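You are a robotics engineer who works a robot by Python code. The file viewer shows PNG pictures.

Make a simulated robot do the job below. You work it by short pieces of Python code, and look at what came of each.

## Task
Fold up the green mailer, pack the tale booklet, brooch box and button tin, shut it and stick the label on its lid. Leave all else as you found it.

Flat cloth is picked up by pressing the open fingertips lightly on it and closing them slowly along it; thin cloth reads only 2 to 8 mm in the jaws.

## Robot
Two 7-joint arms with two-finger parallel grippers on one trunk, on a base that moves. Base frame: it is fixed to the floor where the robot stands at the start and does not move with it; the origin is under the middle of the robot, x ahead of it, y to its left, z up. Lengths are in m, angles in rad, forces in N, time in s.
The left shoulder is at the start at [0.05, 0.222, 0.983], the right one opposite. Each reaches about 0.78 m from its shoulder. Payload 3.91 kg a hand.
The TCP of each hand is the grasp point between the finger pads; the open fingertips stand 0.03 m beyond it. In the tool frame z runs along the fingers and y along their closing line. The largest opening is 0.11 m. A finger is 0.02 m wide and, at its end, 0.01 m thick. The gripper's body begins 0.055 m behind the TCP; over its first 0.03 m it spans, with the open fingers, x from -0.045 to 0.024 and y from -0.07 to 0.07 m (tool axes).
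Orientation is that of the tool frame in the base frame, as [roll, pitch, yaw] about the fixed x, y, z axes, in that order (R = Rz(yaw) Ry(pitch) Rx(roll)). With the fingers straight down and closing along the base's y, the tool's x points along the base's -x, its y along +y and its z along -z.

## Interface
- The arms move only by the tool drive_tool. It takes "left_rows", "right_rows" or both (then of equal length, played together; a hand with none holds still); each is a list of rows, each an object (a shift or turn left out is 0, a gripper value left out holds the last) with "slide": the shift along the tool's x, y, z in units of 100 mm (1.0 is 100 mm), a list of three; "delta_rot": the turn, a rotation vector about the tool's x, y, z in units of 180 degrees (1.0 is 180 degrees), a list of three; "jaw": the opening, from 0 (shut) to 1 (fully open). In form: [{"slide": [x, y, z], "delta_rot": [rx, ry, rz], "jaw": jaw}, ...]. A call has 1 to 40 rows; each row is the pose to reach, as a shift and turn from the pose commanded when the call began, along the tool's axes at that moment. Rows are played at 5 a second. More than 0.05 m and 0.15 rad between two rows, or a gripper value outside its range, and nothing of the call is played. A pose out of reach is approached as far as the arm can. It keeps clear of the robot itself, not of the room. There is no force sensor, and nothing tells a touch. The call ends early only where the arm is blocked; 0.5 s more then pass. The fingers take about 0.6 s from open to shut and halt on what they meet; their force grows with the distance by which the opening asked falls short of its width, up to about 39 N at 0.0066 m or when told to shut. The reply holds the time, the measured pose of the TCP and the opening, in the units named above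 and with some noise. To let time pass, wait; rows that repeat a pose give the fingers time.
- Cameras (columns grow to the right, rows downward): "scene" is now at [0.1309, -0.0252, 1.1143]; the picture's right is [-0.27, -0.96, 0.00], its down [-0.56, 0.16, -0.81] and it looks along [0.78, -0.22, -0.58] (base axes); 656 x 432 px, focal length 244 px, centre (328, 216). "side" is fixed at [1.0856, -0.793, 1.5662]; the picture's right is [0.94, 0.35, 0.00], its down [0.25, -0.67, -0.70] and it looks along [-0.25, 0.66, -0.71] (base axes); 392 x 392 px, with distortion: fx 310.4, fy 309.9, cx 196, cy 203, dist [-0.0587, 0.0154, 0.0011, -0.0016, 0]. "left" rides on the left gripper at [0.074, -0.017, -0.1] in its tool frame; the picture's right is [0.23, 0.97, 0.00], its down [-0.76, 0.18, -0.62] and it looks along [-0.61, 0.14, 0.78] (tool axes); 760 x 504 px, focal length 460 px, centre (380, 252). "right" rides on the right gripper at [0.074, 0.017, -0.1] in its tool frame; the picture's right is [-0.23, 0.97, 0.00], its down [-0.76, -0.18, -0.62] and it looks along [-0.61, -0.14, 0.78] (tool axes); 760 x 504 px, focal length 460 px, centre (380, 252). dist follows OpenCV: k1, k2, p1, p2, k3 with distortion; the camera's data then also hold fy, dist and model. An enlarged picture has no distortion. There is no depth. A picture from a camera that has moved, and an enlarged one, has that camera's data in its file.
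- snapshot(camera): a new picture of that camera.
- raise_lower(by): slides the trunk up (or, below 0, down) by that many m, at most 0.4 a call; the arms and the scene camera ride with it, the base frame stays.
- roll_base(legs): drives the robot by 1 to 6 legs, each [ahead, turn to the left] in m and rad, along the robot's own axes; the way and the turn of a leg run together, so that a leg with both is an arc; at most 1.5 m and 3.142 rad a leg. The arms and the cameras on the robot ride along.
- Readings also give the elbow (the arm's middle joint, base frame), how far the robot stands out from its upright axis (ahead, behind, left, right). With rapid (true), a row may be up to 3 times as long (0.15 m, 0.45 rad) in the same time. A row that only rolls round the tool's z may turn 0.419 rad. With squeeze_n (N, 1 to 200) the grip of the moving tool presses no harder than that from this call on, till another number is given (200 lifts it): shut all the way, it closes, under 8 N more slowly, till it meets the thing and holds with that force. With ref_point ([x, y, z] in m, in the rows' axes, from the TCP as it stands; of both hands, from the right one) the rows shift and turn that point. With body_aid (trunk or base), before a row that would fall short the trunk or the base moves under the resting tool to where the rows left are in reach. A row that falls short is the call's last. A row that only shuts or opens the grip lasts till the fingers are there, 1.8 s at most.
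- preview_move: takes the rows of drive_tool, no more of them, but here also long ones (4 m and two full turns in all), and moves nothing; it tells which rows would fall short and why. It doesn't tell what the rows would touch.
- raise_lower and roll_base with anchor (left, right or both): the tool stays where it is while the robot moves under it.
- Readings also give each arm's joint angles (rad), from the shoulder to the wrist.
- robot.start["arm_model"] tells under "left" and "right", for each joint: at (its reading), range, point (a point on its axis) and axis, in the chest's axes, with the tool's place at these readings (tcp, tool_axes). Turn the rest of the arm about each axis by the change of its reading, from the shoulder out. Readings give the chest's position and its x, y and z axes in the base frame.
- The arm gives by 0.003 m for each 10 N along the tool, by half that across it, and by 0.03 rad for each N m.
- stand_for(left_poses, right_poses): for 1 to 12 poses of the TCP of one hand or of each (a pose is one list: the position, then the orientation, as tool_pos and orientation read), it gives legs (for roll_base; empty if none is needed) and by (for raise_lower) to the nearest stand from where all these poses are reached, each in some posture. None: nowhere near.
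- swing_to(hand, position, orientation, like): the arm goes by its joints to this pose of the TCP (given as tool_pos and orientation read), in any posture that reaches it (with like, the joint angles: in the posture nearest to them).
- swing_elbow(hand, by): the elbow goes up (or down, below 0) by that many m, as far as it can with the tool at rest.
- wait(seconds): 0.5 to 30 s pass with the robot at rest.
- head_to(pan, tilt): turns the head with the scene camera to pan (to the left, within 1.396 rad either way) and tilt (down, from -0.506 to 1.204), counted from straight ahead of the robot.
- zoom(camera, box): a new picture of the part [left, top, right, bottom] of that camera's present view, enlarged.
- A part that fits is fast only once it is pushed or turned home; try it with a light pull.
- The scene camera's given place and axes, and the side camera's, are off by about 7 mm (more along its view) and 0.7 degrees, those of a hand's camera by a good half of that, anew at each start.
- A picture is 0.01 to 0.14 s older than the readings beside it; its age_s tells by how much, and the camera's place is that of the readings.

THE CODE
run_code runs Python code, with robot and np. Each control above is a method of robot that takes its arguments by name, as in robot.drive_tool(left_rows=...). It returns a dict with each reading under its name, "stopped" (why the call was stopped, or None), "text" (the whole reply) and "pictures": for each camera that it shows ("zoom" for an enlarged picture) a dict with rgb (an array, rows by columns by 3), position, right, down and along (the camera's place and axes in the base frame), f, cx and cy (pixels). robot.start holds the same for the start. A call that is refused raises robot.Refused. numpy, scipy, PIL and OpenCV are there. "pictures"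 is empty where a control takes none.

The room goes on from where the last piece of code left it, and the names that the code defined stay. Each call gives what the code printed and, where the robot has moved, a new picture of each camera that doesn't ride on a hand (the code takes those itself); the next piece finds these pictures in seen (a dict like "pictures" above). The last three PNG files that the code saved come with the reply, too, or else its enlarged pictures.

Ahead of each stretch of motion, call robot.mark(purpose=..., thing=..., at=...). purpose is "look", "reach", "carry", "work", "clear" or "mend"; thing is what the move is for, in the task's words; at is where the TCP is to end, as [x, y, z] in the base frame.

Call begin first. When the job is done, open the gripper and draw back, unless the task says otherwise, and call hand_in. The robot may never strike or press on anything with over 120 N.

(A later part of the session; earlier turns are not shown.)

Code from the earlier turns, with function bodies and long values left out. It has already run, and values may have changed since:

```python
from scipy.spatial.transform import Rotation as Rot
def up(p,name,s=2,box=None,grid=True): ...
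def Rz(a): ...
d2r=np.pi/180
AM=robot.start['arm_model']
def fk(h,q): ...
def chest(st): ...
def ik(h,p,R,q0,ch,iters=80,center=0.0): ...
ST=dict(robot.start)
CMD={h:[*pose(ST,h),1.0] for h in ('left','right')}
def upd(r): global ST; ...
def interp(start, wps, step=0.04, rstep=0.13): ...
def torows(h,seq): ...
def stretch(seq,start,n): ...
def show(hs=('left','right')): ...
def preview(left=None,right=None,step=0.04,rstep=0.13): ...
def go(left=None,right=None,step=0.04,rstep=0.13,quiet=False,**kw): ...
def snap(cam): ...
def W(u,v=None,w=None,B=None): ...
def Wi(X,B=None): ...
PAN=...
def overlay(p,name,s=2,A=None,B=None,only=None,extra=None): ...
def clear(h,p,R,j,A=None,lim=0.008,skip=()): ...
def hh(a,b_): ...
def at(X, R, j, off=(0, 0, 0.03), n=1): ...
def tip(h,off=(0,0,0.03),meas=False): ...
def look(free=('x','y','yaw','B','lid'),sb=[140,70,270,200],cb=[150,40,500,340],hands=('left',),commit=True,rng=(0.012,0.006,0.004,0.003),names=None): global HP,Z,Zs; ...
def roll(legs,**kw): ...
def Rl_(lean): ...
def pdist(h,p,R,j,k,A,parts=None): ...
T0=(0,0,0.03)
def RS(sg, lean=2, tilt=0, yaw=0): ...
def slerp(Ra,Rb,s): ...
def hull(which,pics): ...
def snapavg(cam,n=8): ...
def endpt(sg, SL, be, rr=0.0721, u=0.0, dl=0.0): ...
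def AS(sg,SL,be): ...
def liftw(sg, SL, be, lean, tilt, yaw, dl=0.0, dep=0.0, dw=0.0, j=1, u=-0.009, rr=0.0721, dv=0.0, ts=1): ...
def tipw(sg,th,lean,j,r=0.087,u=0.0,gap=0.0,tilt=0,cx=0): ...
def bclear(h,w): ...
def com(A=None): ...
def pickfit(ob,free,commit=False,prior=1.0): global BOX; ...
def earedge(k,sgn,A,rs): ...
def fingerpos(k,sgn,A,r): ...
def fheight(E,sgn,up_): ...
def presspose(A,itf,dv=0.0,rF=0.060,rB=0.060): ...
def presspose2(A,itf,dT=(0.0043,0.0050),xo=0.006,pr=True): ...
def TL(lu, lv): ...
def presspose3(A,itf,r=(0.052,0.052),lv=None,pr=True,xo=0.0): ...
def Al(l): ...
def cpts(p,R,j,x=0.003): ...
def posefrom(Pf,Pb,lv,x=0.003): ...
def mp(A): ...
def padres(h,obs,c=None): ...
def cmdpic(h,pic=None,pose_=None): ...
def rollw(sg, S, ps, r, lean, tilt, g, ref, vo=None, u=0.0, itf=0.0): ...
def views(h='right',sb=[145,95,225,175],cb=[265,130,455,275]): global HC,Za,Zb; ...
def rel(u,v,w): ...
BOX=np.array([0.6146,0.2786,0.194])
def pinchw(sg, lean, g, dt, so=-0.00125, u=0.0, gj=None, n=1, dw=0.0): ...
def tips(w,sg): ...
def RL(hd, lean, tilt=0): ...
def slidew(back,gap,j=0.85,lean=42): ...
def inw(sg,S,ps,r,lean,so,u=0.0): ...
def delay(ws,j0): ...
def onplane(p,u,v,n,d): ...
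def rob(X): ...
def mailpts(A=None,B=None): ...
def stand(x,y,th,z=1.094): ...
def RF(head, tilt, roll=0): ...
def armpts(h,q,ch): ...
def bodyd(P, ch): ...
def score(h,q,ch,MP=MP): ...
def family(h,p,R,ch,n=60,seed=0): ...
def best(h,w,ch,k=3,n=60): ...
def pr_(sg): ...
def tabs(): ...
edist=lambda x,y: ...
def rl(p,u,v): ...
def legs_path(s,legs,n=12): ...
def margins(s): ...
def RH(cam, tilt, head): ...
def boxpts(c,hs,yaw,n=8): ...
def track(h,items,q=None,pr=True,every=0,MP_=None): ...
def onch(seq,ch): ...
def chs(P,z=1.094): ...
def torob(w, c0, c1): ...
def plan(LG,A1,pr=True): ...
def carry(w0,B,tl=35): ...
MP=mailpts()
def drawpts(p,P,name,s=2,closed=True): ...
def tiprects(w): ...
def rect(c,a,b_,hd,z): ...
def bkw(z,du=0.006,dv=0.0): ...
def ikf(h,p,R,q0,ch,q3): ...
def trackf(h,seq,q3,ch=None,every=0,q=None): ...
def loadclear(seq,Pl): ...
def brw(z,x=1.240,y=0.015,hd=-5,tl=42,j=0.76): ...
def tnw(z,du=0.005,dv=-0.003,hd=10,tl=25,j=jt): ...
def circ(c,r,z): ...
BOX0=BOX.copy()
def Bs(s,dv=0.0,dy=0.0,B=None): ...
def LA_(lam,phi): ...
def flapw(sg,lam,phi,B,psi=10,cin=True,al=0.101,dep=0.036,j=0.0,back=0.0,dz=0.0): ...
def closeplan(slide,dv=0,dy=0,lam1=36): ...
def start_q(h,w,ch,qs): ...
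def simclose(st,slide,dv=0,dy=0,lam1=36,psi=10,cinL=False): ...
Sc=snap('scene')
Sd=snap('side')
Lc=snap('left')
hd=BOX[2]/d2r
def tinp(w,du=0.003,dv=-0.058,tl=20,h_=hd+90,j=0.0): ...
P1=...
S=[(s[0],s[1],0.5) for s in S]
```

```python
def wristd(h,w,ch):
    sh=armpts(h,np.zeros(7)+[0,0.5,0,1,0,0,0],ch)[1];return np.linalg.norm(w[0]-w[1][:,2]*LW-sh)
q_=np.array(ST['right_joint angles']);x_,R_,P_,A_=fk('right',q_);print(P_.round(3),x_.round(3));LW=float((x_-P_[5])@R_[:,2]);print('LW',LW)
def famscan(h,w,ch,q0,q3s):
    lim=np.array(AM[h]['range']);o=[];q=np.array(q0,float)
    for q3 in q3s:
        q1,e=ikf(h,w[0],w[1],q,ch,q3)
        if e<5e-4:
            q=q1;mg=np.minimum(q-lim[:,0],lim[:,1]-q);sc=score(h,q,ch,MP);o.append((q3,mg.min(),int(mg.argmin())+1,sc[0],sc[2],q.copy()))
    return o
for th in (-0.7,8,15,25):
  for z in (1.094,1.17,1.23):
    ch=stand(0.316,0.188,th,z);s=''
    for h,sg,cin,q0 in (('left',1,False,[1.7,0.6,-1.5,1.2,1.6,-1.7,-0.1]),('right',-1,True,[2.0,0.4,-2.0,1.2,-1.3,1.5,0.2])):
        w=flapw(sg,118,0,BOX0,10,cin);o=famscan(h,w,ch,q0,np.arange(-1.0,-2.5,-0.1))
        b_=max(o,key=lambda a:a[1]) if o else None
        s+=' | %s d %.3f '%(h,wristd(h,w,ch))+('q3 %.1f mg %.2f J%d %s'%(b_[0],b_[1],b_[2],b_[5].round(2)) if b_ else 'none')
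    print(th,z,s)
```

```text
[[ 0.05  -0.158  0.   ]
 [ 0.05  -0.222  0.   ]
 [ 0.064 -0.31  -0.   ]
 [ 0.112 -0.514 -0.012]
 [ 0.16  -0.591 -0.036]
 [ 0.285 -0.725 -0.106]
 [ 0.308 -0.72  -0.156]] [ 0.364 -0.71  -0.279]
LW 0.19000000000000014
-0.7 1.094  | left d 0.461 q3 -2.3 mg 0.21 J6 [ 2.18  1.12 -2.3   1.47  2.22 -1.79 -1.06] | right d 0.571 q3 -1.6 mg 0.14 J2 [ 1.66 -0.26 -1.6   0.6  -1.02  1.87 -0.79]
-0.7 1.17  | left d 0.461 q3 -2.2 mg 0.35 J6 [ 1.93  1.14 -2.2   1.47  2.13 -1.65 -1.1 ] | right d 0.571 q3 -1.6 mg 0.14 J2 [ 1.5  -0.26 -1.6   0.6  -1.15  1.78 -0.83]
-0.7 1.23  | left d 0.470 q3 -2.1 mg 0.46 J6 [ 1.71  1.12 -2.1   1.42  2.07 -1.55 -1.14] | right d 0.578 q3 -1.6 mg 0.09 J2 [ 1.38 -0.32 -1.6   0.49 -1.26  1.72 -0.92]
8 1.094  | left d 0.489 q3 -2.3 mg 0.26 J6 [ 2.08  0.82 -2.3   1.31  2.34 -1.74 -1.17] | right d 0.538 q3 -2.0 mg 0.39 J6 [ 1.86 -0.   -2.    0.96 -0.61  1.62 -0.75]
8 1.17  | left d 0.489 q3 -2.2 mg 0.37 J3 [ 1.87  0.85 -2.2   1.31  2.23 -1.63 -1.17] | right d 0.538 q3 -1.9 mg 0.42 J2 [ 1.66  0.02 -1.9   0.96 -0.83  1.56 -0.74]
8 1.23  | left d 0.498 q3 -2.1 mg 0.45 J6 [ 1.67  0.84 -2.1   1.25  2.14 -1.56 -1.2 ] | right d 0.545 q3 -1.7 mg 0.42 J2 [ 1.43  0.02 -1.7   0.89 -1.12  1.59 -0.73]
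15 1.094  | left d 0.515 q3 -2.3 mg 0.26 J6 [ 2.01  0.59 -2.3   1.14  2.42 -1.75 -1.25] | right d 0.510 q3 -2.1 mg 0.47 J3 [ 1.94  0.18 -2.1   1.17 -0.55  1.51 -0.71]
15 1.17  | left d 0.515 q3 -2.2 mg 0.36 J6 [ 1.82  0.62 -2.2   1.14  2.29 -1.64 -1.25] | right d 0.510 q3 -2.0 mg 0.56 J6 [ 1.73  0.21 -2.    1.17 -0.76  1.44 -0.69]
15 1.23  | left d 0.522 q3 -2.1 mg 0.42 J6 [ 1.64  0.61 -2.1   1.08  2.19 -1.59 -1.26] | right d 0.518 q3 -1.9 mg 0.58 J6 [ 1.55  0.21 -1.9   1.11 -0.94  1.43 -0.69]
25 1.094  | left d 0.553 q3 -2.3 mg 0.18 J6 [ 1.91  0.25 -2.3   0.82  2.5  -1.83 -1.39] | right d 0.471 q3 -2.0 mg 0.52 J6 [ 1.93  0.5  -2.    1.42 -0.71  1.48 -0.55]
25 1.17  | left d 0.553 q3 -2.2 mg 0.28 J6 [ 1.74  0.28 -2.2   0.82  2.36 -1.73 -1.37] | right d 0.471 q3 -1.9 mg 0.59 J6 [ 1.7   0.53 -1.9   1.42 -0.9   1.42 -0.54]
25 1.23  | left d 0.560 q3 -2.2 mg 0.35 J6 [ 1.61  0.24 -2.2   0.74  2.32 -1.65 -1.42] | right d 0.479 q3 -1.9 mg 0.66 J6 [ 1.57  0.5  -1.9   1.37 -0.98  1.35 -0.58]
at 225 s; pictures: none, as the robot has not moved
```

```python
QE={}
def endscan(st,slide,dv,dy=0,lam1=40,z=1.094,pr=True):
    ch=stand(*st,z);B=Bs(slide,dv,dy);s='%s z%.2f sl %.2f dv %.2f dy %d '%(st,z,slide,dv,dy)
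    for h,sg,cin,q0 in (('left',1,False,[1.7,0.6,-1.5,1.2,1.6,-1.7,-0.1]),('right',-1,True,[2.0,0.4,-2.0,1.2,-1.3,1.5,0.2])):
        pl=closeplan(slide,dv,dy,lam1);sq=[flapw(sg,l,p,B_,10,cin)[:3] for l,p,B_ in pl];q=start_q(h,sq[0],ch,[q0])
        if not q: s+=' nostart';continue
        q=q[0]
        for w in sq: q,e=ik(h,w[0],w[1],q,ch)
        o=famscan(h,sq[-1],ch,q,np.arange(q[2],-2.55,-0.1))+famscan(h,sq[-1],ch,q,np.arange(q[2],-0.3,0.1))
        o=[a for a in o if a[3]>0.03 and a[4]>0.03]
        b_=max(o,key=lambda a:a[1]) if o else None
        s+='\n     %s d %.3f e %.4f free %s '%(h,wristd(h,sq[-1],ch),e,q.round(2))+('best mg %.2f J%d brd %.3f body %.3f %s'%(b_[1],b_[2],b_[3],b_[4],b_[5].round(2)) if b_ else 'none')
    print(s)
for st in ((0.316,0.188,10),(0.316,0.188,15),(0.316,0.188,22),(0.316,0.188,30)):
    for sl,dv in ((0.19,0),(0.23,0)):
        endscan(st,sl,dv)
endscan((0.316,0.188,15),0.19,0,z=1.17)
endscan((0.316,0.188,20),0.19,0,dy=10)
endscan((0.211,0.32,11),0.10,0)
endscan((0.211,0.32,11),0.16,0)
```

```text
(0.316, 0.188, 10) z1.09 sl 0.19 dv 0.00 dy 0 
     left d 0.253 e 0.0001 free [ 1.5   1.28 -1.91  2.39  0.14 -1.11  1.68] best mg 0.13 J4 brd 0.498 body 0.140 [ 1.22  1.29 -1.61  2.39  0.15 -1.13  1.59]
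     right d 0.377 e 0.0000 free [ 2.19 -0.37 -2.37  1.88 -2.2   1.15  2.61] best mg 0.34 J2 brd 0.090 body 0.111 [ 1.79 -0.07 -2.07  1.88 -2.48  1.53  2.25]
(0.316, 0.188, 10) z1.09 sl 0.23 dv 0.00 dy 0 
     left d 0.290 e 0.0000 free [ 1.51  1.2  -1.88  2.24  0.21 -1.05  1.65] best mg 0.27 J4 brd 0.496 body 0.174 [ 1.33  1.21 -1.68  2.24  0.21 -1.06  1.58]
     right d 0.404 e 0.0000 free [ 2.17 -0.37 -2.44  1.76 -2.2   1.04  2.56] best mg 0.34 J5 brd 0.072 body 0.151 [ 1.74 -0.02 -2.04  1.76 -2.52  1.44  2.13]
(0.316, 0.188, 15) z1.09 sl 0.19 dv 0.00 dy 0 
     left d 0.271 e 0.0000 free [ 1.55  1.13 -1.95  2.32  0.17 -1.09  1.69] best mg 0.19 J4 brd 0.498 body 0.146 [ 1.28  1.16 -1.65  2.32  0.18 -1.11  1.56]
     right d 0.361 e 0.0001 free [ 2.24 -0.35 -2.43  1.95 -2.17  1.15  2.7 ] best mg 0.39 J2 brd 0.106 body 0.115 [ 1.84 -0.01 -2.13  1.95 -2.44  1.54  2.34]
(0.316, 0.188, 15) z1.09 sl 0.23 dv 0.00 dy 0 
     left d 0.308 e 0.0000 free [ 1.56  1.05 -1.92  2.17  0.23 -1.02  1.67] best mg 0.34 J4 brd 0.496 body 0.179 [ 1.39  1.07 -1.72  2.17  0.24 -1.04  1.57]
     right d 0.387 e 0.0001 free [ 2.18 -0.3  -2.47  1.84 -2.21  1.08  2.6 ] best mg 0.39 J3 brd 0.107 body 0.150 [ 1.86 -0.   -2.17  1.84 -2.44  1.41  2.28]
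(0.316, 0.188, 22) z1.09 sl 0.19 dv 0.00 dy 0 
     left d 0.296 e 0.0000 free [ 1.67  0.92 -2.06  2.22  0.21 -1.04  1.77] best mg 0.29 J4 brd 0.498 body 0.156 [ 1.32  0.98 -1.66  2.22  0.22 -1.09  1.52]
     right d 0.339 e 0.0001 free [ 2.18 -0.19 -2.43  2.05 -2.2   1.28  2.7 ] best mg 0.36 J6 brd 0.099 body 0.117 [ 1.82  0.12 -2.13  2.05 -2.45  1.64  2.37]
(0.316, 0.188, 22) z1.09 sl 0.23 dv 0.00 dy 0 
     left d 0.334 e 0.0000 free [ 1.68  0.83 -2.04  2.07  0.26 -0.96  1.75] best mg 0.45 J4 brd 0.496 body 0.187 [ 1.43  0.89 -1.74  2.07  0.28 -1.01  1.54]
     right d 0.363 e 0.0001 free [ 2.13 -0.12 -2.46  1.94 -2.25  1.22  2.6 ] best mg 0.39 J5 brd 0.095 body 0.156 [ 1.83  0.15 -2.16  1.94 -2.47  1.52  2.3 ]
(0.316, 0.188, 30) z1.09 sl 0.19 dv 0.00 dy 0 
     left d 0.327 e 0.0001 free [ 1.96  0.54 -2.38  2.1   0.2  -0.9   2.11] best mg 0.42 J4 brd 0.498 body 0.168 [ 1.36  0.78 -1.68  2.1   0.27 -1.03  1.48]
     right d 0.311 e 0.0000 free [ 2.1   0.02 -2.42  2.16 -2.25  1.46  2.7 ] best mg 0.33 J6 brd 0.116 body 0.113 [ 1.88  0.22 -2.22  2.16 -2.41  1.68  2.49]
(0.316, 0.188, 30) z1.09 sl 0.23 dv 0.00 dy 0 
     left d 0.365 e 0.0000 free [ 1.92  0.48 -2.34  1.94  0.25 -0.81  2.07] best mg 0.58 J4 brd 0.496 body 0.192 [ 1.44  0.69 -1.74  1.94  0.32 -0.95  1.49]
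     right d 0.335 e 0.0000 free [ 2.07  0.1  -2.44  2.07 -2.32  1.39  2.59] best mg 0.34 J5 brd 0.083 body 0.151 [ 1.79  0.35 -2.14  2.07 -2.52  1.64  2.31]
(0.316, 0.188, 15) z1.17 sl 0.19 dv 0.00 dy 0 
     left d 0.306 e 0.0000 free [ 1.06  1.09 -1.67  2.18 -0.08 -1.05  1.69] best mg 0.33 J4 brd 0.498 body 0.146 [ 0.97  1.09 -1.57  2.18 -0.08 -1.05  1.64]
     right d 0.388 e 0.0001 free [ 1.94 -0.37 -2.52  1.83 -2.33  1.27  2.75] best mg 0.25 J3 brd 0.156 body 0.115 [ 1.73 -0.13 -2.32  1.83 -2.52  1.48  2.5 ]
(0.316, 0.188, 20) z1.09 sl 0.19 dv 0.00 dy 10 
     left d 0.275 e 0.0000 free [ 1.72  0.82 -2.13  2.3   0.24 -1.34  1.97] best mg 0.21 J4 brd 0.461 body 0.128 [ 1.45  0.9  -1.83  2.3   0.2  -1.39  1.77]
     right d 0.332 e 0.0001 free [ 2.1  -0.01 -2.42  2.07 -2.49  1.24  2.55] best mg 0.27 J5 brd 0.093 body 0.131 [ 1.89  0.18 -2.22  2.07 -2.59  1.41  2.3 ]
(0.211, 0.32, 11) z1.09 sl 0.10 dv 0.00 dy 0 
     left d 0.272 e 0.0000 free [ 1.8   0.49 -2.19  2.32  0.37 -1.52  2.2 ] best mg 0.20 J4 brd 0.511 body 0.099 [ 1.6   0.59 -1.99  2.32  0.29 -1.59  2.  ]
     right d 0.274 e 0.0001 free [ 1.98  0.34 -2.37  2.31 -2.7   1.43  2.4 ] best mg 0.17 J5 brd 0.181 body 0.100 [ 1.98  0.34 -2.37  2.31 -2.7   1.43  2.4 ]
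(0.211, 0.32, 11) z1.09 sl 0.16 dv 0.00 dy 0 
     left d 0.323 e 0.0000 free [ 1.79  0.51 -2.16  2.11  0.39 -1.34  2.09] best mg 0.40 J4 brd 0.501 body 0.155 [ 1.61  0.59 -1.96  2.11  0.33 -1.4   1.92]
     right d 0.325 e 0.0001 free [ 1.96  0.36 -2.36  2.11 -2.69  1.25  2.29] best mg 0.17 J5 brd 0.175 body 0.155 [ 1.96  0.36 -2.36  2.11 -2.69  1.25  2.29]
at 225 s; pictures: none, as the robot has not moved
```

```python
c0=chest(ST);TH1=18.5;c1=(c0[0],Rz(TH1*d2r))
P1=[tnw(0.80,0.004,-0.003,j=0),tnw(0.835,0.0,-0.005,j=0),at((0.665,-0.48,0.89),RF(8,22),0,T0),at((0.668,-0.32,0.955),RF(2,16),0,T0),at((0.652,-0.13,0.985),RF(4,10),0,T0),at((0.635,0.0,0.985),RF(25,7),0,T0)]
S=interp(CMD['right'],P1,0.045,0.14);S=[(s[0],s[1],0.5) for s in S];print(len(S))
qa=track('right',onch(S,c0));print([bclear('right',s)[0] for s in S])
rid=lambda w,a:(Rz(a)@(w[0]-c0[0])+c0[0],Rz(a)@w[1],w[2])
A_=np.linspace(0,TH1*d2r+0.013,6)
qa=track('right',[(rid(S[-1],a),(c0[0],Rz(a)@c0[1])) for a in A_],qa)
ql=track('left',[(rid(CMD['left'],a),(c0[0],Rz(a)@c0[1])) for a in A_])
r1=rid(S[-1],A_[-1]);l1=rid(CMD['left'],A_[-1]);print(r1[0],l1[0])
P2=[at((0.645,0.24,0.955),RF(76,14),0,T0),tinp(0.125,dv=-0.072,tl=19),tinp(0.085),tinp(0.008)]
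S2=[(s[0],s[1],0.5) for s in interp(r1,P2,0.045,0.14)];print(len(S2));track('right',onch(S2,c1),qa,every=3);trackf('right',S2,-2.1,ch=c1,q=qa)
JO=0.03/0.11
fl=lambda back,j=JO:flapw(1,118,0,BOX0,10,False,j=j,back=back)
print('left grasp R',fl(0)[1].round(2),fl(0)[0].round(3),fl(0.06)[0].round(3))
PL=[fl(0.085),fl(0.05)]
SL=interp(l1,PL,0.045,0.14);print(len(SL));track('left',onch(SL+interp(SL[-1],[fl(0)]),c1),ql,every=2)
print([clear('left',*s,lim=0.012) for s in SL[-4:]])
print('hh',[hh(a,b_)[0] for a,b_ in zip(stretch(SL,l1,len(S2)),S2)])
```

```text
16
right 16 rows: ik -0.0002 arm-board 0.134 arm-mailer 0.344 body 0.126 lim 0.19 hand-mailer 0.250 hand-things 0.021 dq -0.33 
    q [ 2.07  1.03 -1.65  2.32 -1.24  1.57  0.85] elbow [ 0.514 -0.282  1.173]
[0.021, 0.028, 0.026, 0.043, 0.044, 0.045, 0.046, 0.046, 0.047, 0.047, 0.047, 0.048, 0.048, 0.049, 0.044, 0.041]
right 6 rows: ik -0.0000 arm-board 0.106 arm-mailer 0.261 body 0.126 lim 0.19 hand-mailer 0.145 hand-things 0.041 dq -0.00 
    q [ 2.07  1.03 -1.65  2.32 -1.24  1.57  0.85] elbow [ 0.658 -0.191  1.173]
left 6 rows: ik -0.0000 arm-board 0.423 arm-mailer 0.193 body 0.152 lim 0.17 hand-mailer 0.071 hand-things 0.240 dq -0.01 
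    q [ 2.    0.88 -1.36  2.07  1.82 -1.83  1.29] elbow [0.4   0.679 1.181]
[0.6764 0.1122 1.0148] [0.6112 0.4848 1.0982]
12
    2 [ 1.98  0.8  -1.63  2.31 -1.32  1.4   0.72] elbow [ 0.69 -0.13  1.18] [-0.     0.089  0.226  0.109  0.207  0.094  0.154 -0.076]
    5 [ 1.88  0.58 -1.63  2.23 -1.43  1.27  0.54] elbow [ 0.72 -0.07  1.17] [-0.     0.068  0.186  0.11   0.284  0.063  0.217 -0.068]
    8 [ 1.76  0.38 -1.66  2.1  -1.52  1.15  0.28] elbow [ 0.73 -0.01  1.14] [-0.     0.041  0.144  0.124  0.416  0.056  0.268 -0.096]
    11 [ 1.54  0.31 -1.87  2.02 -1.86  0.97  0.34] elbow [0.73 0.02 1.08] [-0.    -0.003  0.081  0.138  0.498  0.006  0.232 -0.102]
right 12 rows: ik -0.0000 arm-board -0.003 arm-mailer 0.081 body 0.107 lim 0.19 hand-mailer 0.006 hand-things 0.109 dq -0.13 
    q [ 1.54  0.31 -1.87  2.02 -1.86  0.97  0.34] elbow [0.734 0.016 1.077]
q3 -2.1 ik -0.0001 board 0.061 mailer 0.083 body 0.103 lim 0.19 [ 1.77  0.21 -2.1   2.02 -1.76  0.72  0.42] [0.73 0.04 1.14]
left grasp R [[-0.27  0.87 -0.42]
 [ 0.95  0.17 -0.26]
 [-0.15 -0.47 -0.87]] [0.699 0.567 0.967] [0.725 0.582 1.019]
15
    1 [ 1.92  0.92 -1.34  1.96  1.85 -1.79  0.94] elbow [0.4  0.69 1.16] [-0.     0.549  0.238  0.194  0.217  0.104  0.224 -0.179]
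    3 [ 1.86  0.91 -1.33  1.82  1.89 -1.79  0.58] elbow [0.4  0.69 1.15] [-0.     0.554  0.217  0.223  0.221  0.081  0.21  -0.176]
    5 [ 1.8   0.87 -1.33  1.65  1.93 -1.83  0.24] elbow [0.42 0.68 1.14] [-0.     0.554  0.198  0.245  0.181  0.06   0.197 -0.173]
    7 [ 1.76  0.79 -1.33  1.45  1.96 -1.91 -0.11] elbow [0.44 0.67 1.14] [-0.     0.554  0.183  0.254  0.1    0.044  0.188 -0.172]
    9 [ 1.79  0.69 -1.44  1.21  2.   -1.98 -0.48] elbow [0.46 0.65 1.15] [-0.     0.554  0.171  0.245  0.03   0.036  0.182 -0.198]
    11 [ 1.94  0.54 -1.86  0.93  2.22 -1.98 -0.95] elbow [0.49 0.62 1.18] [-0.     0.554  0.163  0.222  0.03   0.037  0.168 -0.248]
    13 [ 2.03  0.27 -2.54  0.64  2.67 -1.98 -1.51] elbow [0.53 0.56 1.21] [-0.008  0.554  0.148  0.189  0.03   0.048  0.155 -0.325]
    15 [ 2.06  0.36 -2.54  0.94  2.65 -1.78 -1.43] elbow [0.51 0.58 1.21] [-0.     0.554  0.112  0.198  0.03   0.014  0.116 -0.141]
left 17 rows: ik -0.0077 arm-board 0.537 arm-mailer 0.092 body 0.173 lim 0.03 hand-mailer 0.014 hand-things 0.106 dq -0.35 
    q [ 2.07  0.39 -2.54  1.06  2.63 -1.7  -1.39] elbow [0.503 0.593 1.211]
[[], [], [], []]
hh [241.4, 218.7, 198.7, 182.7, 171.2, 168.1, 163.2, 155.3, 149.8, 154.2, 176.4, 168.4]
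at 225 s; pictures: none, as the robot has not moved
```

```python
def pv(h,ws):
    r=robot.preview_move(**{h+'_rows':torows(h,[w[:3] for w in ws])});return r['text']
def flw(sg,back=0,lam=118,j=JO,B=None): return flapw(sg,lam,0,BOX0 if B is None else B,10,sg<0,j=j,back=back)
for th,dz in ((10,0),(14,0),(18,0),(22,0),(14,0.05),(18,0.05)):
    c1=(c0[0]+[0,0,dz],Rz(th*d2r));tr=lambda ws:[torob(w,c0,c1) for w in ws]
    for sl in (0.19,0.22):
        pl=closeplan(sl,0,0,40)
        L=tr([flw(1,0.045),flw(1,0)]+[flapw(1,l,p,B,10,False) for l,p,B in pl[1:]])
        R_=P1+tr([at((0.645,0.24,0.955),RF(76,14),0,T0),tinp(0.085),tinp(0.008),tinp(0.10),flw(-1,0.045),flw(-1,0)]+[flapw(-1,l,p,B,10,True) for l,p,B in pl[1:]])
        print(th,dz,sl,'L:',pv('left',L)[:230],'\n          R:',pv('right',R_)[:230])
```

```text
10 0 0.19 L: every row is in reach 
          R: every row is in reach
10 0 0.22 L: every row is in reach 
          R: every row is in reach
14 0 0.19 L: every row is in reach 
          R: every row is in reach
14 0 0.22 L: every row is in reach 
          R: every row is in reach
18 0 0.19 L: every row is in reach 
          R: every row is in reach
18 0 0.22 L: every row is in reach 
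          R: every row is in reach
22 0 0.19 L: every row is in reach 
          R: every row is in reach
22 0 0.22 L: every row is in reach 
          R: every row is in reach
14 0.05 0.19 L: every row is in reach 
          R: every row is in reach
14 0.05 0.22 L: every row is in reach 
          R: every row is in reach
18 0.05 0.19 L: every row is in reach 
          R: every row is in reach
18 0.05 0.22 L: every row is in reach 
          R: every row is in reach
at 225 s; pictures: scene, side
```

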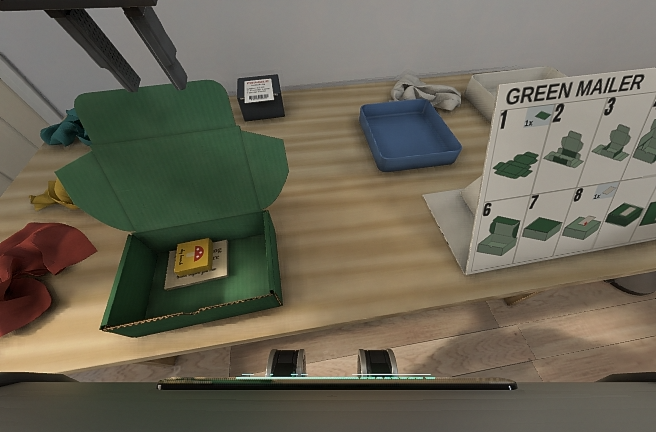

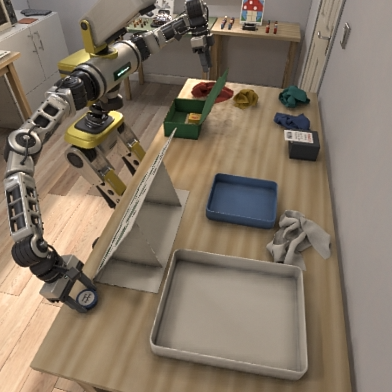

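```python
robot.mark(purpose='carry',thing='button tin',at=tinp(0.008)[0].round(3).tolist())
go(right=P1,step=0.045,rstep=0.14)
Rc=snap('right');up(Rc,'a.png',1)
```

```text
right pos [0.6277 0.0019 1.0111] err mm [-4.   3.4 -3.7] deg [0.  0.  0.1] w 0.0555 q [ 2.03  1.02 -1.61  2.34 -1.25  1.58  0.87] elbow [ 0.515 -0.279  1.168]
at 230 s; pictures: scene, side, a.png
```

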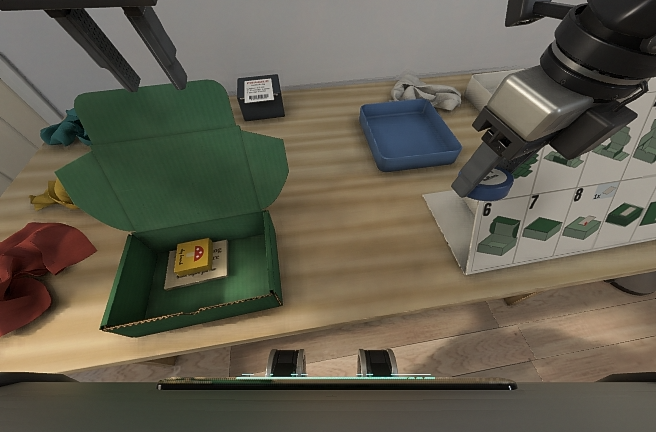

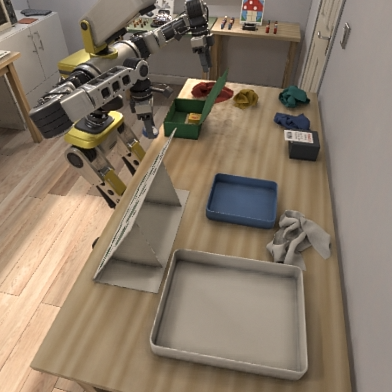

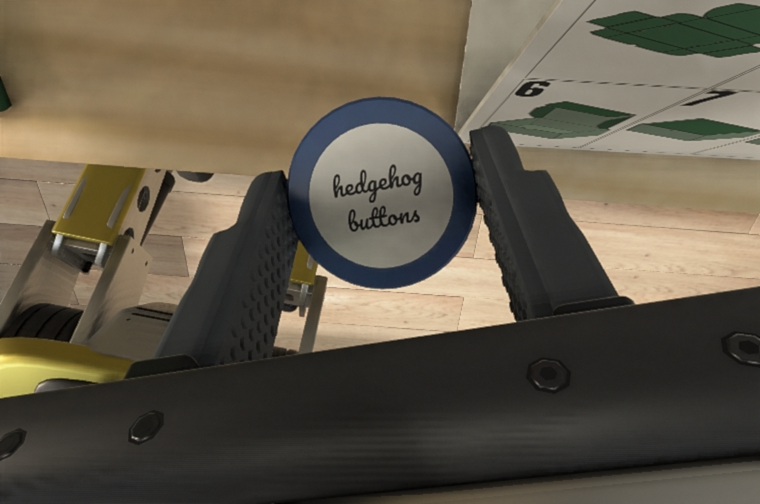

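```python
c0=chest(ST);print(c0[0],ST['robot x, y, heading'])
for th,dz in ((10,0),(14,0),(14,0.04),(14,0.06)):
    a=th*d2r-ST['robot x, y, heading'][2];c1=(c0[0]+[0,0,dz],Rz(th*d2r));r1=rid(CMD['right'],a);r1=(r1[0]+[0,0,dz],)+r1[1:]
    P2=[at((0.64,0.235,0.955),RF(76,14),0,T0),tinp(0.125,dv=-0.072,tl=19),tinp(0.085),tinp(0.008)]
    S2=[(s[0],s[1],0.5) for s in interp(r1,P2,0.045,0.14)];print(th,dz);q=track('right',onch(S2,c1))
    S3=interp(S2[-1],[tinp(0.10,j=0.6),flw(-1,0.045),flw(-1,0)]);q=track('right',onch(S3,c1),q)
    pl=closeplan(0.2,0,0,40);S4=[flapw(-1,l,p,B,10,True)[:3] for l,p,B in pl];q=track('right',onch(S4,c1),q,MP_=mailpts(LA_(40,94),pl[-1][2]))
```

```text
[0.3187 0.1873 1.0921] [0.3157, 0.1879, -0.013]
10 0
right 13 rows: ik -0.0000 arm-board -0.008 arm-mailer 0.083 body 0.108 lim 0.19 hand-mailer 0.006 hand-things 0.080 dq -0.11 
    q [ 1.51  0.16 -1.83  1.89 -1.79  0.99  0.2 ] elbow [0.703 0.002 1.068]
right 11 rows: ik -0.0001 arm-board 0.000 arm-mailer 0.083 body 0.130 lim 0.13 hand-mailer -0.005 hand-things 0.245 dq -0.28 
    q [ 1.65  0.11 -1.57  1.04 -1.    1.76 -0.56] elbow [0.701 0.016 1.117]
right 19 rows: ik -0.0001 arm-board 0.033 arm-mailer 0.068 body 0.115 lim 0.17 hand-mailer -0.010 hand-things 0.240 dq -0.20 
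    q [ 2.04 -0.23 -2.27  1.86 -2.29  1.29  2.46] elbow [0.649 0.105 1.21 ]
14 0
right 12 rows: ik -0.0000 arm-board -0.011 arm-mailer 0.083 body 0.106 lim 0.19 hand-mailer 0.006 hand-things 0.093 dq -0.12 
    q [ 1.51  0.23 -1.84  1.95 -1.83  0.99  0.26] elbow [0.717 0.007 1.069]
right 11 rows: ik -0.0001 arm-board -0.003 arm-mailer 0.083 body 0.131 lim 0.17 hand-mailer -0.005 hand-things 0.245 dq -0.25 
    q [ 1.66  0.23 -1.58  1.15 -0.99  1.73 -0.5 ] elbow [0.717 0.007 1.118]
right 19 rows: ik -0.0001 arm-board 0.024 arm-mailer 0.068 body 0.121 lim 0.24 hand-mailer -0.010 hand-things 0.240 dq -0.20 
    q [ 2.03 -0.16 -2.27  1.92 -2.3   1.35  2.48] elbow [0.666 0.108 1.209]
14 0.04
right 12 rows: ik -0.0000 arm-board 0.001 arm-mailer 0.083 body 0.106 lim 0.18 hand-mailer 0.006 hand-things 0.103 dq -0.11 
    q [ 1.43  0.21 -1.9   1.9  -1.92  0.94  0.26] elbow [0.714 0.011 1.084]
right 11 rows: ik -0.0001 arm-board 0.012 arm-mailer 0.083 body 0.139 lim 0.24 hand-mailer -0.005 hand-things 0.245 dq -0.24 
    q [ 1.6   0.24 -1.63  1.17 -1.02  1.66 -0.54] elbow [0.718 0.006 1.141]
right 19 rows: ik -0.0001 arm-board 0.044 arm-mailer 0.068 body 0.122 lim 0.21 hand-mailer -0.010 hand-things 0.240 dq -0.21 
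    q [ 1.91 -0.19 -2.33  1.86 -2.38  1.37  2.53] elbow [0.673 0.12  1.216]
14 0.06
right 12 rows: ik -0.0000 arm-board 0.009 arm-mailer 0.083 body 0.106 lim 0.17 hand-mailer 0.006 hand-things 0.111 dq -0.11 
    q [ 1.39  0.21 -1.92  1.86 -1.96  0.92  0.26] elbow [0.712 0.013 1.092]
right 11 rows: ik -0.0001 arm-board 0.020 arm-mailer 0.083 body 0.139 lim 0.28 hand-mailer -0.005 hand-things 0.245 dq -0.23 
    q [ 1.58  0.23 -1.65  1.16 -1.03  1.62 -0.56] elbow [0.718 0.007 1.152]
right 19 rows: ik -0.0001 arm-board 0.055 arm-mailer 0.068 body 0.122 lim 0.19 hand-mailer -0.010 hand-things 0.240 dq -0.21 
    q [ 1.85 -0.21 -2.36  1.83 -2.42  1.38  2.55] elbow [0.675 0.124 1.219]
at 230 s; pictures: none, as the robot has not moved
```

```python
for th,q3 in ((14,-1.8),(14,-1.95),(14,-2.1)):
    a=th*d2r-ST['robot x, y, heading'][2];c1=(c0[0],Rz(th*d2r));r1=rid(CMD['right'],a)
    q,e=ikf('right',r1[0],r1[1],np.array(ST['right_joint angles']),c1,q3);print(th,q3,q.round(2),armpts('right',q,c1)[3].round(3))
    S2=[(s[0],s[1],0.5) for s in interp(r1,P2,0.045,0.14)];q=track('right',onch(S2,c1),q)
    S3=interp(S2[-1],[tinp(0.10,j=0.6),flw(-1,0.045),flw(-1,0)]);q=track('right',onch(S3,c1),q)
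    pl=closeplan(0.2,0,0,40);S4=[flapw(-1,l,p,B,10,True)[:3] for l,p,B in pl];q=track('right',onch(S4,c1),q,MP_=mailpts(LA_(40,94),pl[-1][2]))
```

```text
14 -1.8 [ 2.21  1.01 -1.8   2.32 -1.21  1.5   0.83] [ 0.618 -0.217  1.191]
right 12 rows: ik -0.0000 arm-board 0.018 arm-mailer 0.083 body 0.106 lim 0.19 hand-mailer 0.006 hand-things 0.093 dq -0.12 
    q [ 1.63  0.19 -1.95  1.95 -1.76  0.87  0.3 ] elbow [0.717 0.018 1.102]
right 11 rows: ik -0.0001 arm-board 0.030 arm-mailer 0.083 body 0.131 lim 0.21 hand-mailer -0.005 hand-things 0.245 dq -0.25 
    q [ 1.72  0.23 -1.69  1.15 -0.9   1.68 -0.54] elbow [0.715 0.007 1.134]
right 19 rows: ik -0.0001 arm-board 0.039 arm-mailer 0.068 body 0.096 lim 0.09 hand-mailer -0.010 hand-things 0.240 dq -0.23 
    q [ 2.19 -0.31 -2.4   1.92 -2.19  1.17  2.63] elbow [0.624 0.142 1.243]
14 -1.95 [ 2.34  0.99 -1.95  2.32 -1.17  1.43  0.8 ] [ 0.608 -0.216  1.211]
right 12 rows: ik -0.0000 arm-board 0.044 arm-mailer 0.083 body 0.106 lim 0.19 hand-mailer 0.006 hand-things 0.093 dq -0.12 
    q [ 1.72  0.15 -2.04  1.95 -1.72  0.77  0.32] elbow [0.714 0.029 1.127]
right 11 rows: ik -0.0001 arm-board 0.050 arm-mailer 0.083 body 0.131 lim 0.24 hand-mailer -0.005 hand-things 0.245 dq -0.25 
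    q [ 1.76  0.22 -1.76  1.15 -0.84  1.64 -0.57] elbow [0.714 0.009 1.145]
right 19 rows: ik -0.0001 arm-board 0.049 arm-mailer 0.068 body 0.063 lim 0.03 hand-mailer -0.010 hand-things 0.240 dq -0.27 
    q [ 2.25 -0.37 -2.44  1.92 -2.16  1.1   2.68] elbow [0.607 0.154 1.251]
14 -2.1 [ 2.47  0.95 -2.1   2.32 -1.13  1.35  0.76] [ 0.597 -0.212  1.232]
right 12 rows: ik -0.0000 arm-board 0.072 arm-mailer 0.083 body 0.105 lim 0.19 hand-mailer 0.006 hand-things 0.093 dq -0.12 
    q [ 1.81  0.1  -2.12  1.95 -1.66  0.67  0.34] elbow [0.708 0.041 1.152]
right 11 rows: ik -0.0001 arm-board 0.060 arm-mailer 0.083 body 0.128 lim 0.26 hand-mailer -0.005 hand-things 0.245 dq -0.25 
    q [ 1.8   0.21 -1.83  1.15 -0.78  1.62 -0.59] elbow [0.712 0.01  1.154]
right 19 rows: ik -0.0002 arm-board 0.059 arm-mailer 0.068 body 0.044 lim 0.03 hand-mailer -0.010 hand-things 0.240 dq -0.30 
    q [ 2.25 -0.37 -2.44  1.92 -2.16  1.1   2.68] elbow [0.607 0.154 1.251]
at 230 s; pictures: none, as the robot has not moved
```

```python
r=upd(robot.swing_elbow(hand='right',by=0.045));print(r['stopped']);show(('right',))
roll([[0,14*d2r-ST['robot x, y, heading'][2]]]);show()
look(free=('x','y','yaw','lid'),sb=[140,60,270,190],cb=[100,40,450,340],hands=('left',),commit=False)
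```

```text
None
right pos [0.6275 0.0019 1.0113] err mm [-4.2  3.4 -3.5] deg [0.  0.  0.1] w 0.0555 q [ 2.36  0.98 -1.99  2.34 -1.18  1.4   0.81] elbow [ 0.495 -0.273  1.216]
base [ 0.3157  0.1879 -0.013 ] -> [0.3181 0.1854 0.248 ] None
left resync [-1.1  1.2 -0.1] [ 0.    0.03 -0.28]
right resync [-6.9  2.5 -3.2] [ 0.02  0.05 -0.14]
left pos [0.6339 0.4612 1.098 ] err mm [-0.6  0.1 -0.1] deg [ 0.1  0.  -0. ] w 0.0402 q [ 2.    0.88 -1.37  2.06  1.82 -1.83  1.29] elbow [0.438 0.67  1.181]
right pos [0.6653 0.0868 1.0114] err mm [-2.8  1.4 -1.4] deg [ 0.  -0.  -0.1] w 0.0555 q [ 2.36  0.98 -1.98  2.34 -1.18  1.4   0.81] elbow [ 0.606 -0.213  1.216]
n [396, 349, 45] med mm 1.12 B [0.5937 0.3959 0.1946] deg 11.15 {'lid': np.float64(-27.8)}
at 232 s; pictures: scene, side, a.png, b.png, c.png
```

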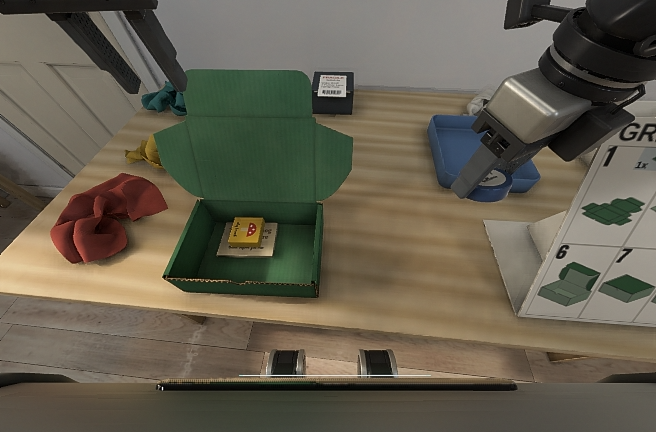

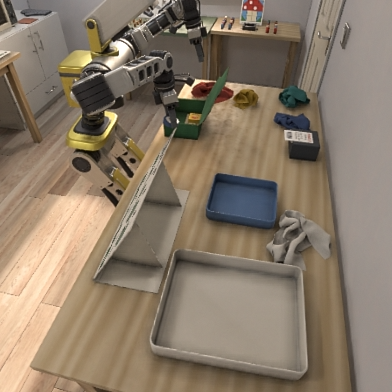

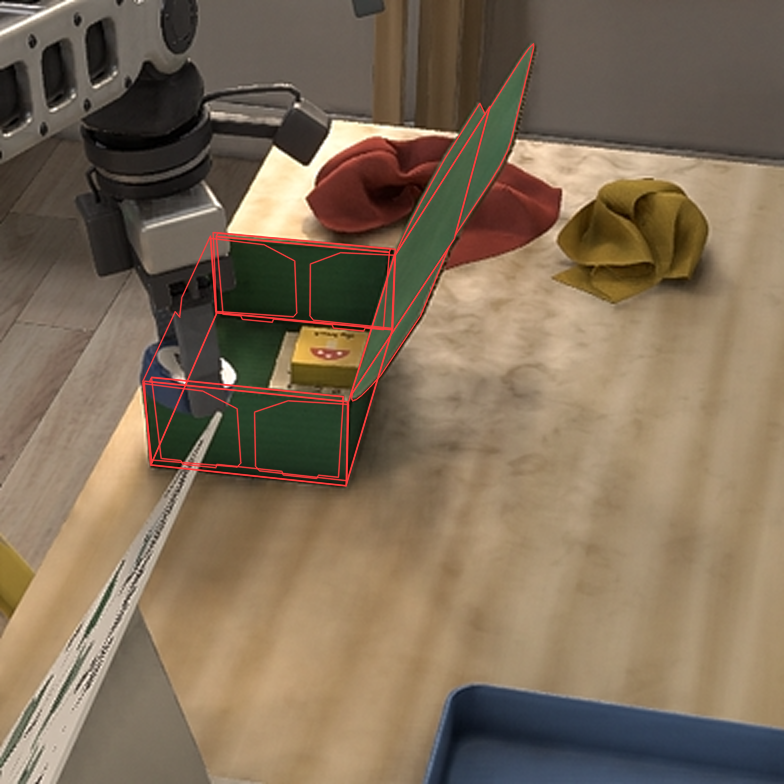

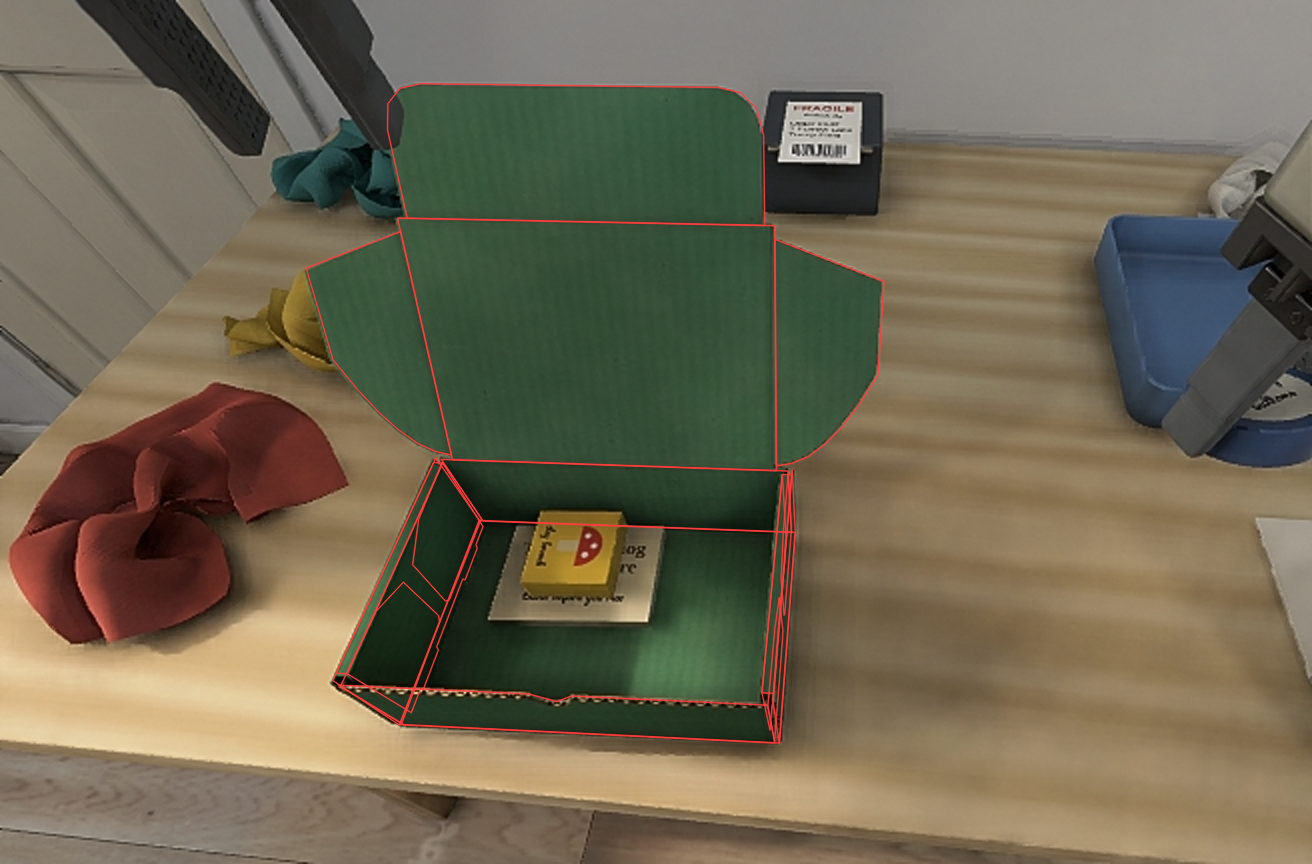

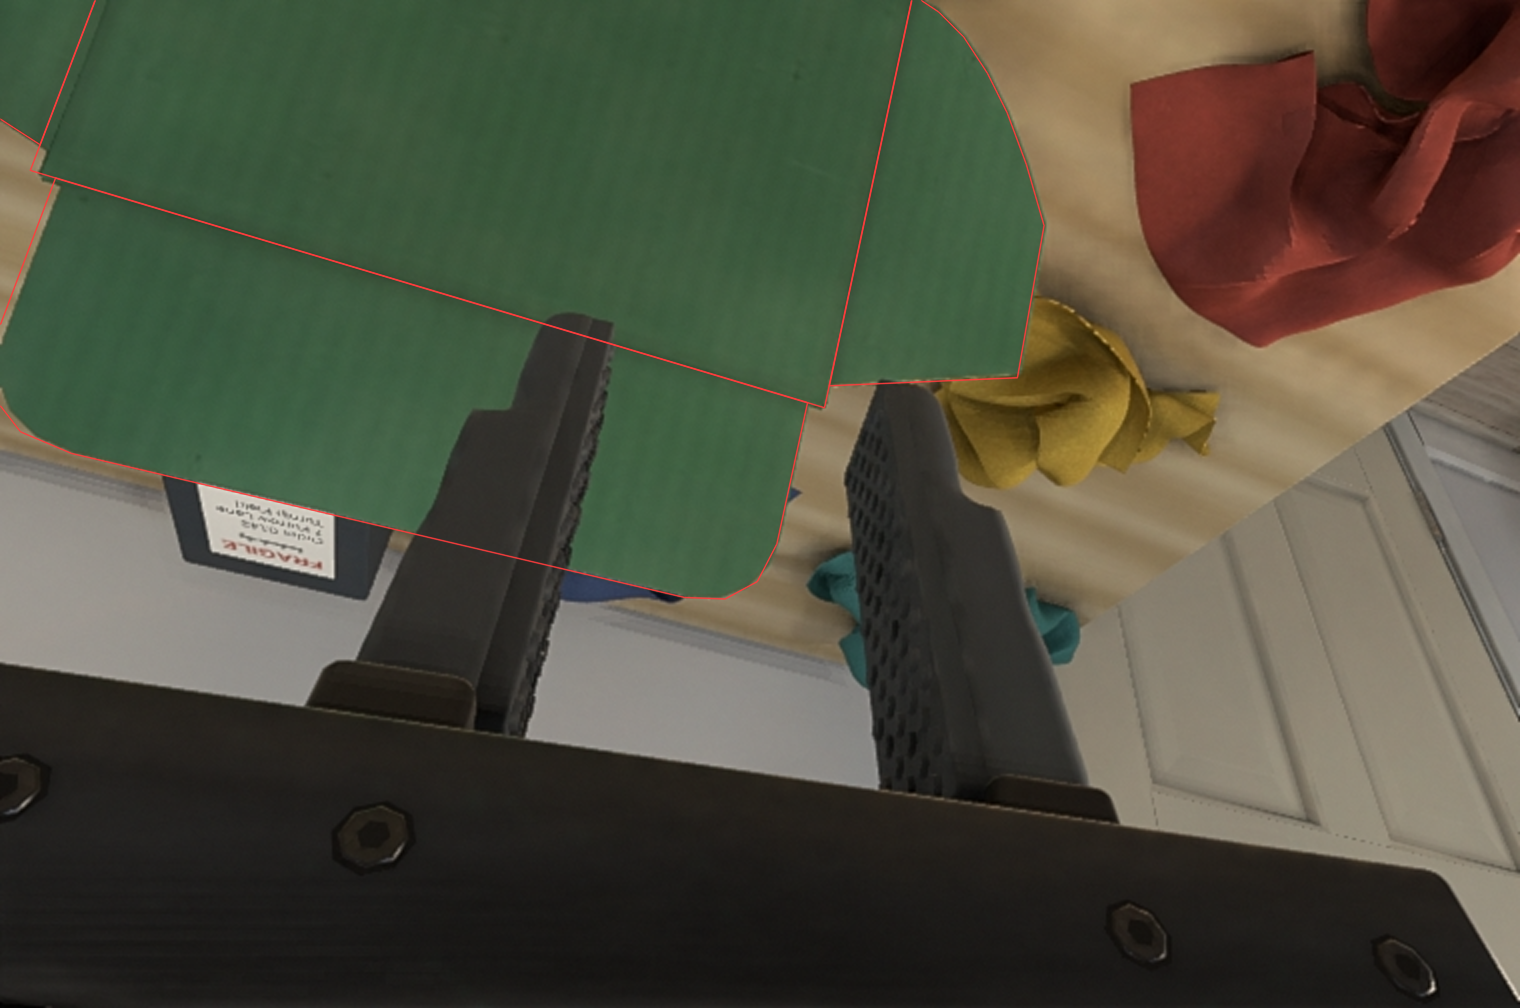

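```python
c1=chest(ST);JO=0.028/0.11
g=flw(1,0.04,j=JO);Rmid=Rot.from_matrix(CMD['left'][1])
from scipy.spatial.transform import Slerp
sl_=Slerp([0,1],Rot.from_matrix([CMD['left'][1],g[1]]))
PL=[at(W(0.105,0.135,0.245),sl_(0.6).as_matrix(),JO,T0),g]
print(tip('left').round(3),Wi(g[0]+g[1]@np.array(T0)).round(3))
SL=interp(CMD['left'],PL,0.045,0.14);print(len(SL));track('left',onch(SL+interp(SL[-1],[flw(1,0,j=JO)]),c1),every=3)
print([round(wristd('left',s,c1),3) for s in SL]);print([clear('left',*s,lim=0.02) for s in SL])
P2=[at((0.64,0.235,0.955),RF(76,14),0,T0),tinp(0.125,dv=-0.072,tl=19),tinp(0.085)]
S2=[(s[0],s[1],0.5) for s in interp(CMD['right'],P2,0.045,0.14)];print(len(S2));track('right',onch(S2+interp(S2[-1],[tinp(0.008,j=0.5)]),c1))
preview(left=PL+[flw(1,0,j=JO)],right=P2,step=0.045,rstep=0.14)
```

```text
[0.06  0.057 0.286] [0.142 0.148 0.193]
14
    2 [ 1.88  0.99 -1.33  1.94  1.88 -1.78  0.73] elbow [0.42 0.69 1.15] [-0.     0.546  0.218  0.21   0.224  0.079  0.219 -0.189]
    5 [ 1.79  1.   -1.32  1.72  1.95 -1.84  0.18] elbow [0.42 0.69 1.14] [-0.     0.546  0.192  0.252  0.172  0.057  0.191 -0.182]
    8 [ 1.71  0.92 -1.34  1.46  1.98 -1.96 -0.32] elbow [0.45 0.68 1.13] [-0.     0.546  0.17   0.268  0.052  0.047  0.168 -0.141]
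    11 [ 1.8   0.78 -1.62  1.21  2.07 -1.98 -0.81] elbow [0.48 0.66 1.14] [-0.     0.546  0.14   0.254  0.03   0.024  0.147 -0.172]
    14 [ 1.84  0.72 -1.92  1.18  2.18 -1.87 -1.11] elbow [0.49 0.65 1.15] [-0.     0.546  0.092  0.247  0.134  0.013  0.107 -0.171]
left 15 rows: ik -0.0002 arm-board 0.519 arm-mailer 0.092 body 0.173 lim 0.03 hand-mailer 0.013 hand-things 0.107 dq -0.19 
    q [ 1.84  0.72 -1.92  1.18  2.18 -1.87 -1.11] elbow [0.493 0.648 1.15 ]
[np.float64(0.342), np.float64(0.352), np.float64(0.365), np.float64(0.38), np.float64(0.396), np.float64(0.413), np.float64(0.43), np.float64(0.448), np.float64(0.462), np.float64(0.477), np.float64(0.491), np.float64(0.505), np.float64(0.518), np.float64(0.532)]
[[], [], [], [], [], [], [], [], [], [], [], [], [('DL', 'tip+', 18.1)], [('DL', 'tip+', 18.0), ('DL', 'tip-', 19.3)]]
10
right 12 rows: ik -0.0000 arm-board 0.050 arm-mailer 0.083 body 0.106 lim 0.18 hand-mailer 0.006 hand-things 0.094 dq -0.12 
    q [ 1.73  0.15 -2.05  1.95 -1.71  0.75  0.33] elbow [0.713 0.031 1.132]
15 rows: every row is in reach
at 232 s; pictures: scene, side
```

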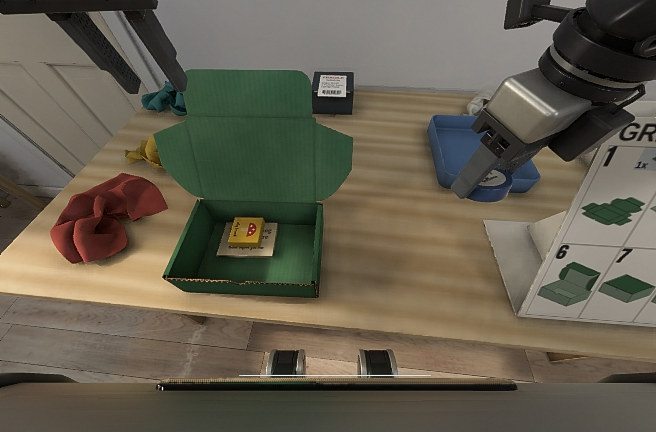

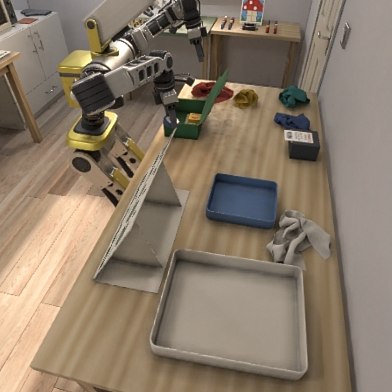

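```python
robot.mark(purpose='carry',thing='button tin',at=tinp(0.008)[0].round(3).tolist())
go(left=PL,right=P2,step=0.045,rstep=0.14)
views(sb=[145,75,235,165],cb=[150,90,400,310])
```

```text
left pos [0.7162 0.5786 1.0015] err mm [-0.   1.6 -0.3] deg [-0.3  0.1 -0.5] w 0.0281 q [ 1.82  0.65 -1.8   1.    2.12 -2.02 -1.16] elbow [0.508 0.637 1.152]
right pos [0.6054 0.3362 0.896 ] err mm [-3.5  2.5 -0.2] deg [ 0.  -0.  -0.1] w 0.0555 q [ 1.86  0.2  -1.9   2.   -1.51  0.88  0.26] elbow [0.708 0.016 1.172]
at 235 s; pictures: scene, side, a.png, b.png, c.png
```

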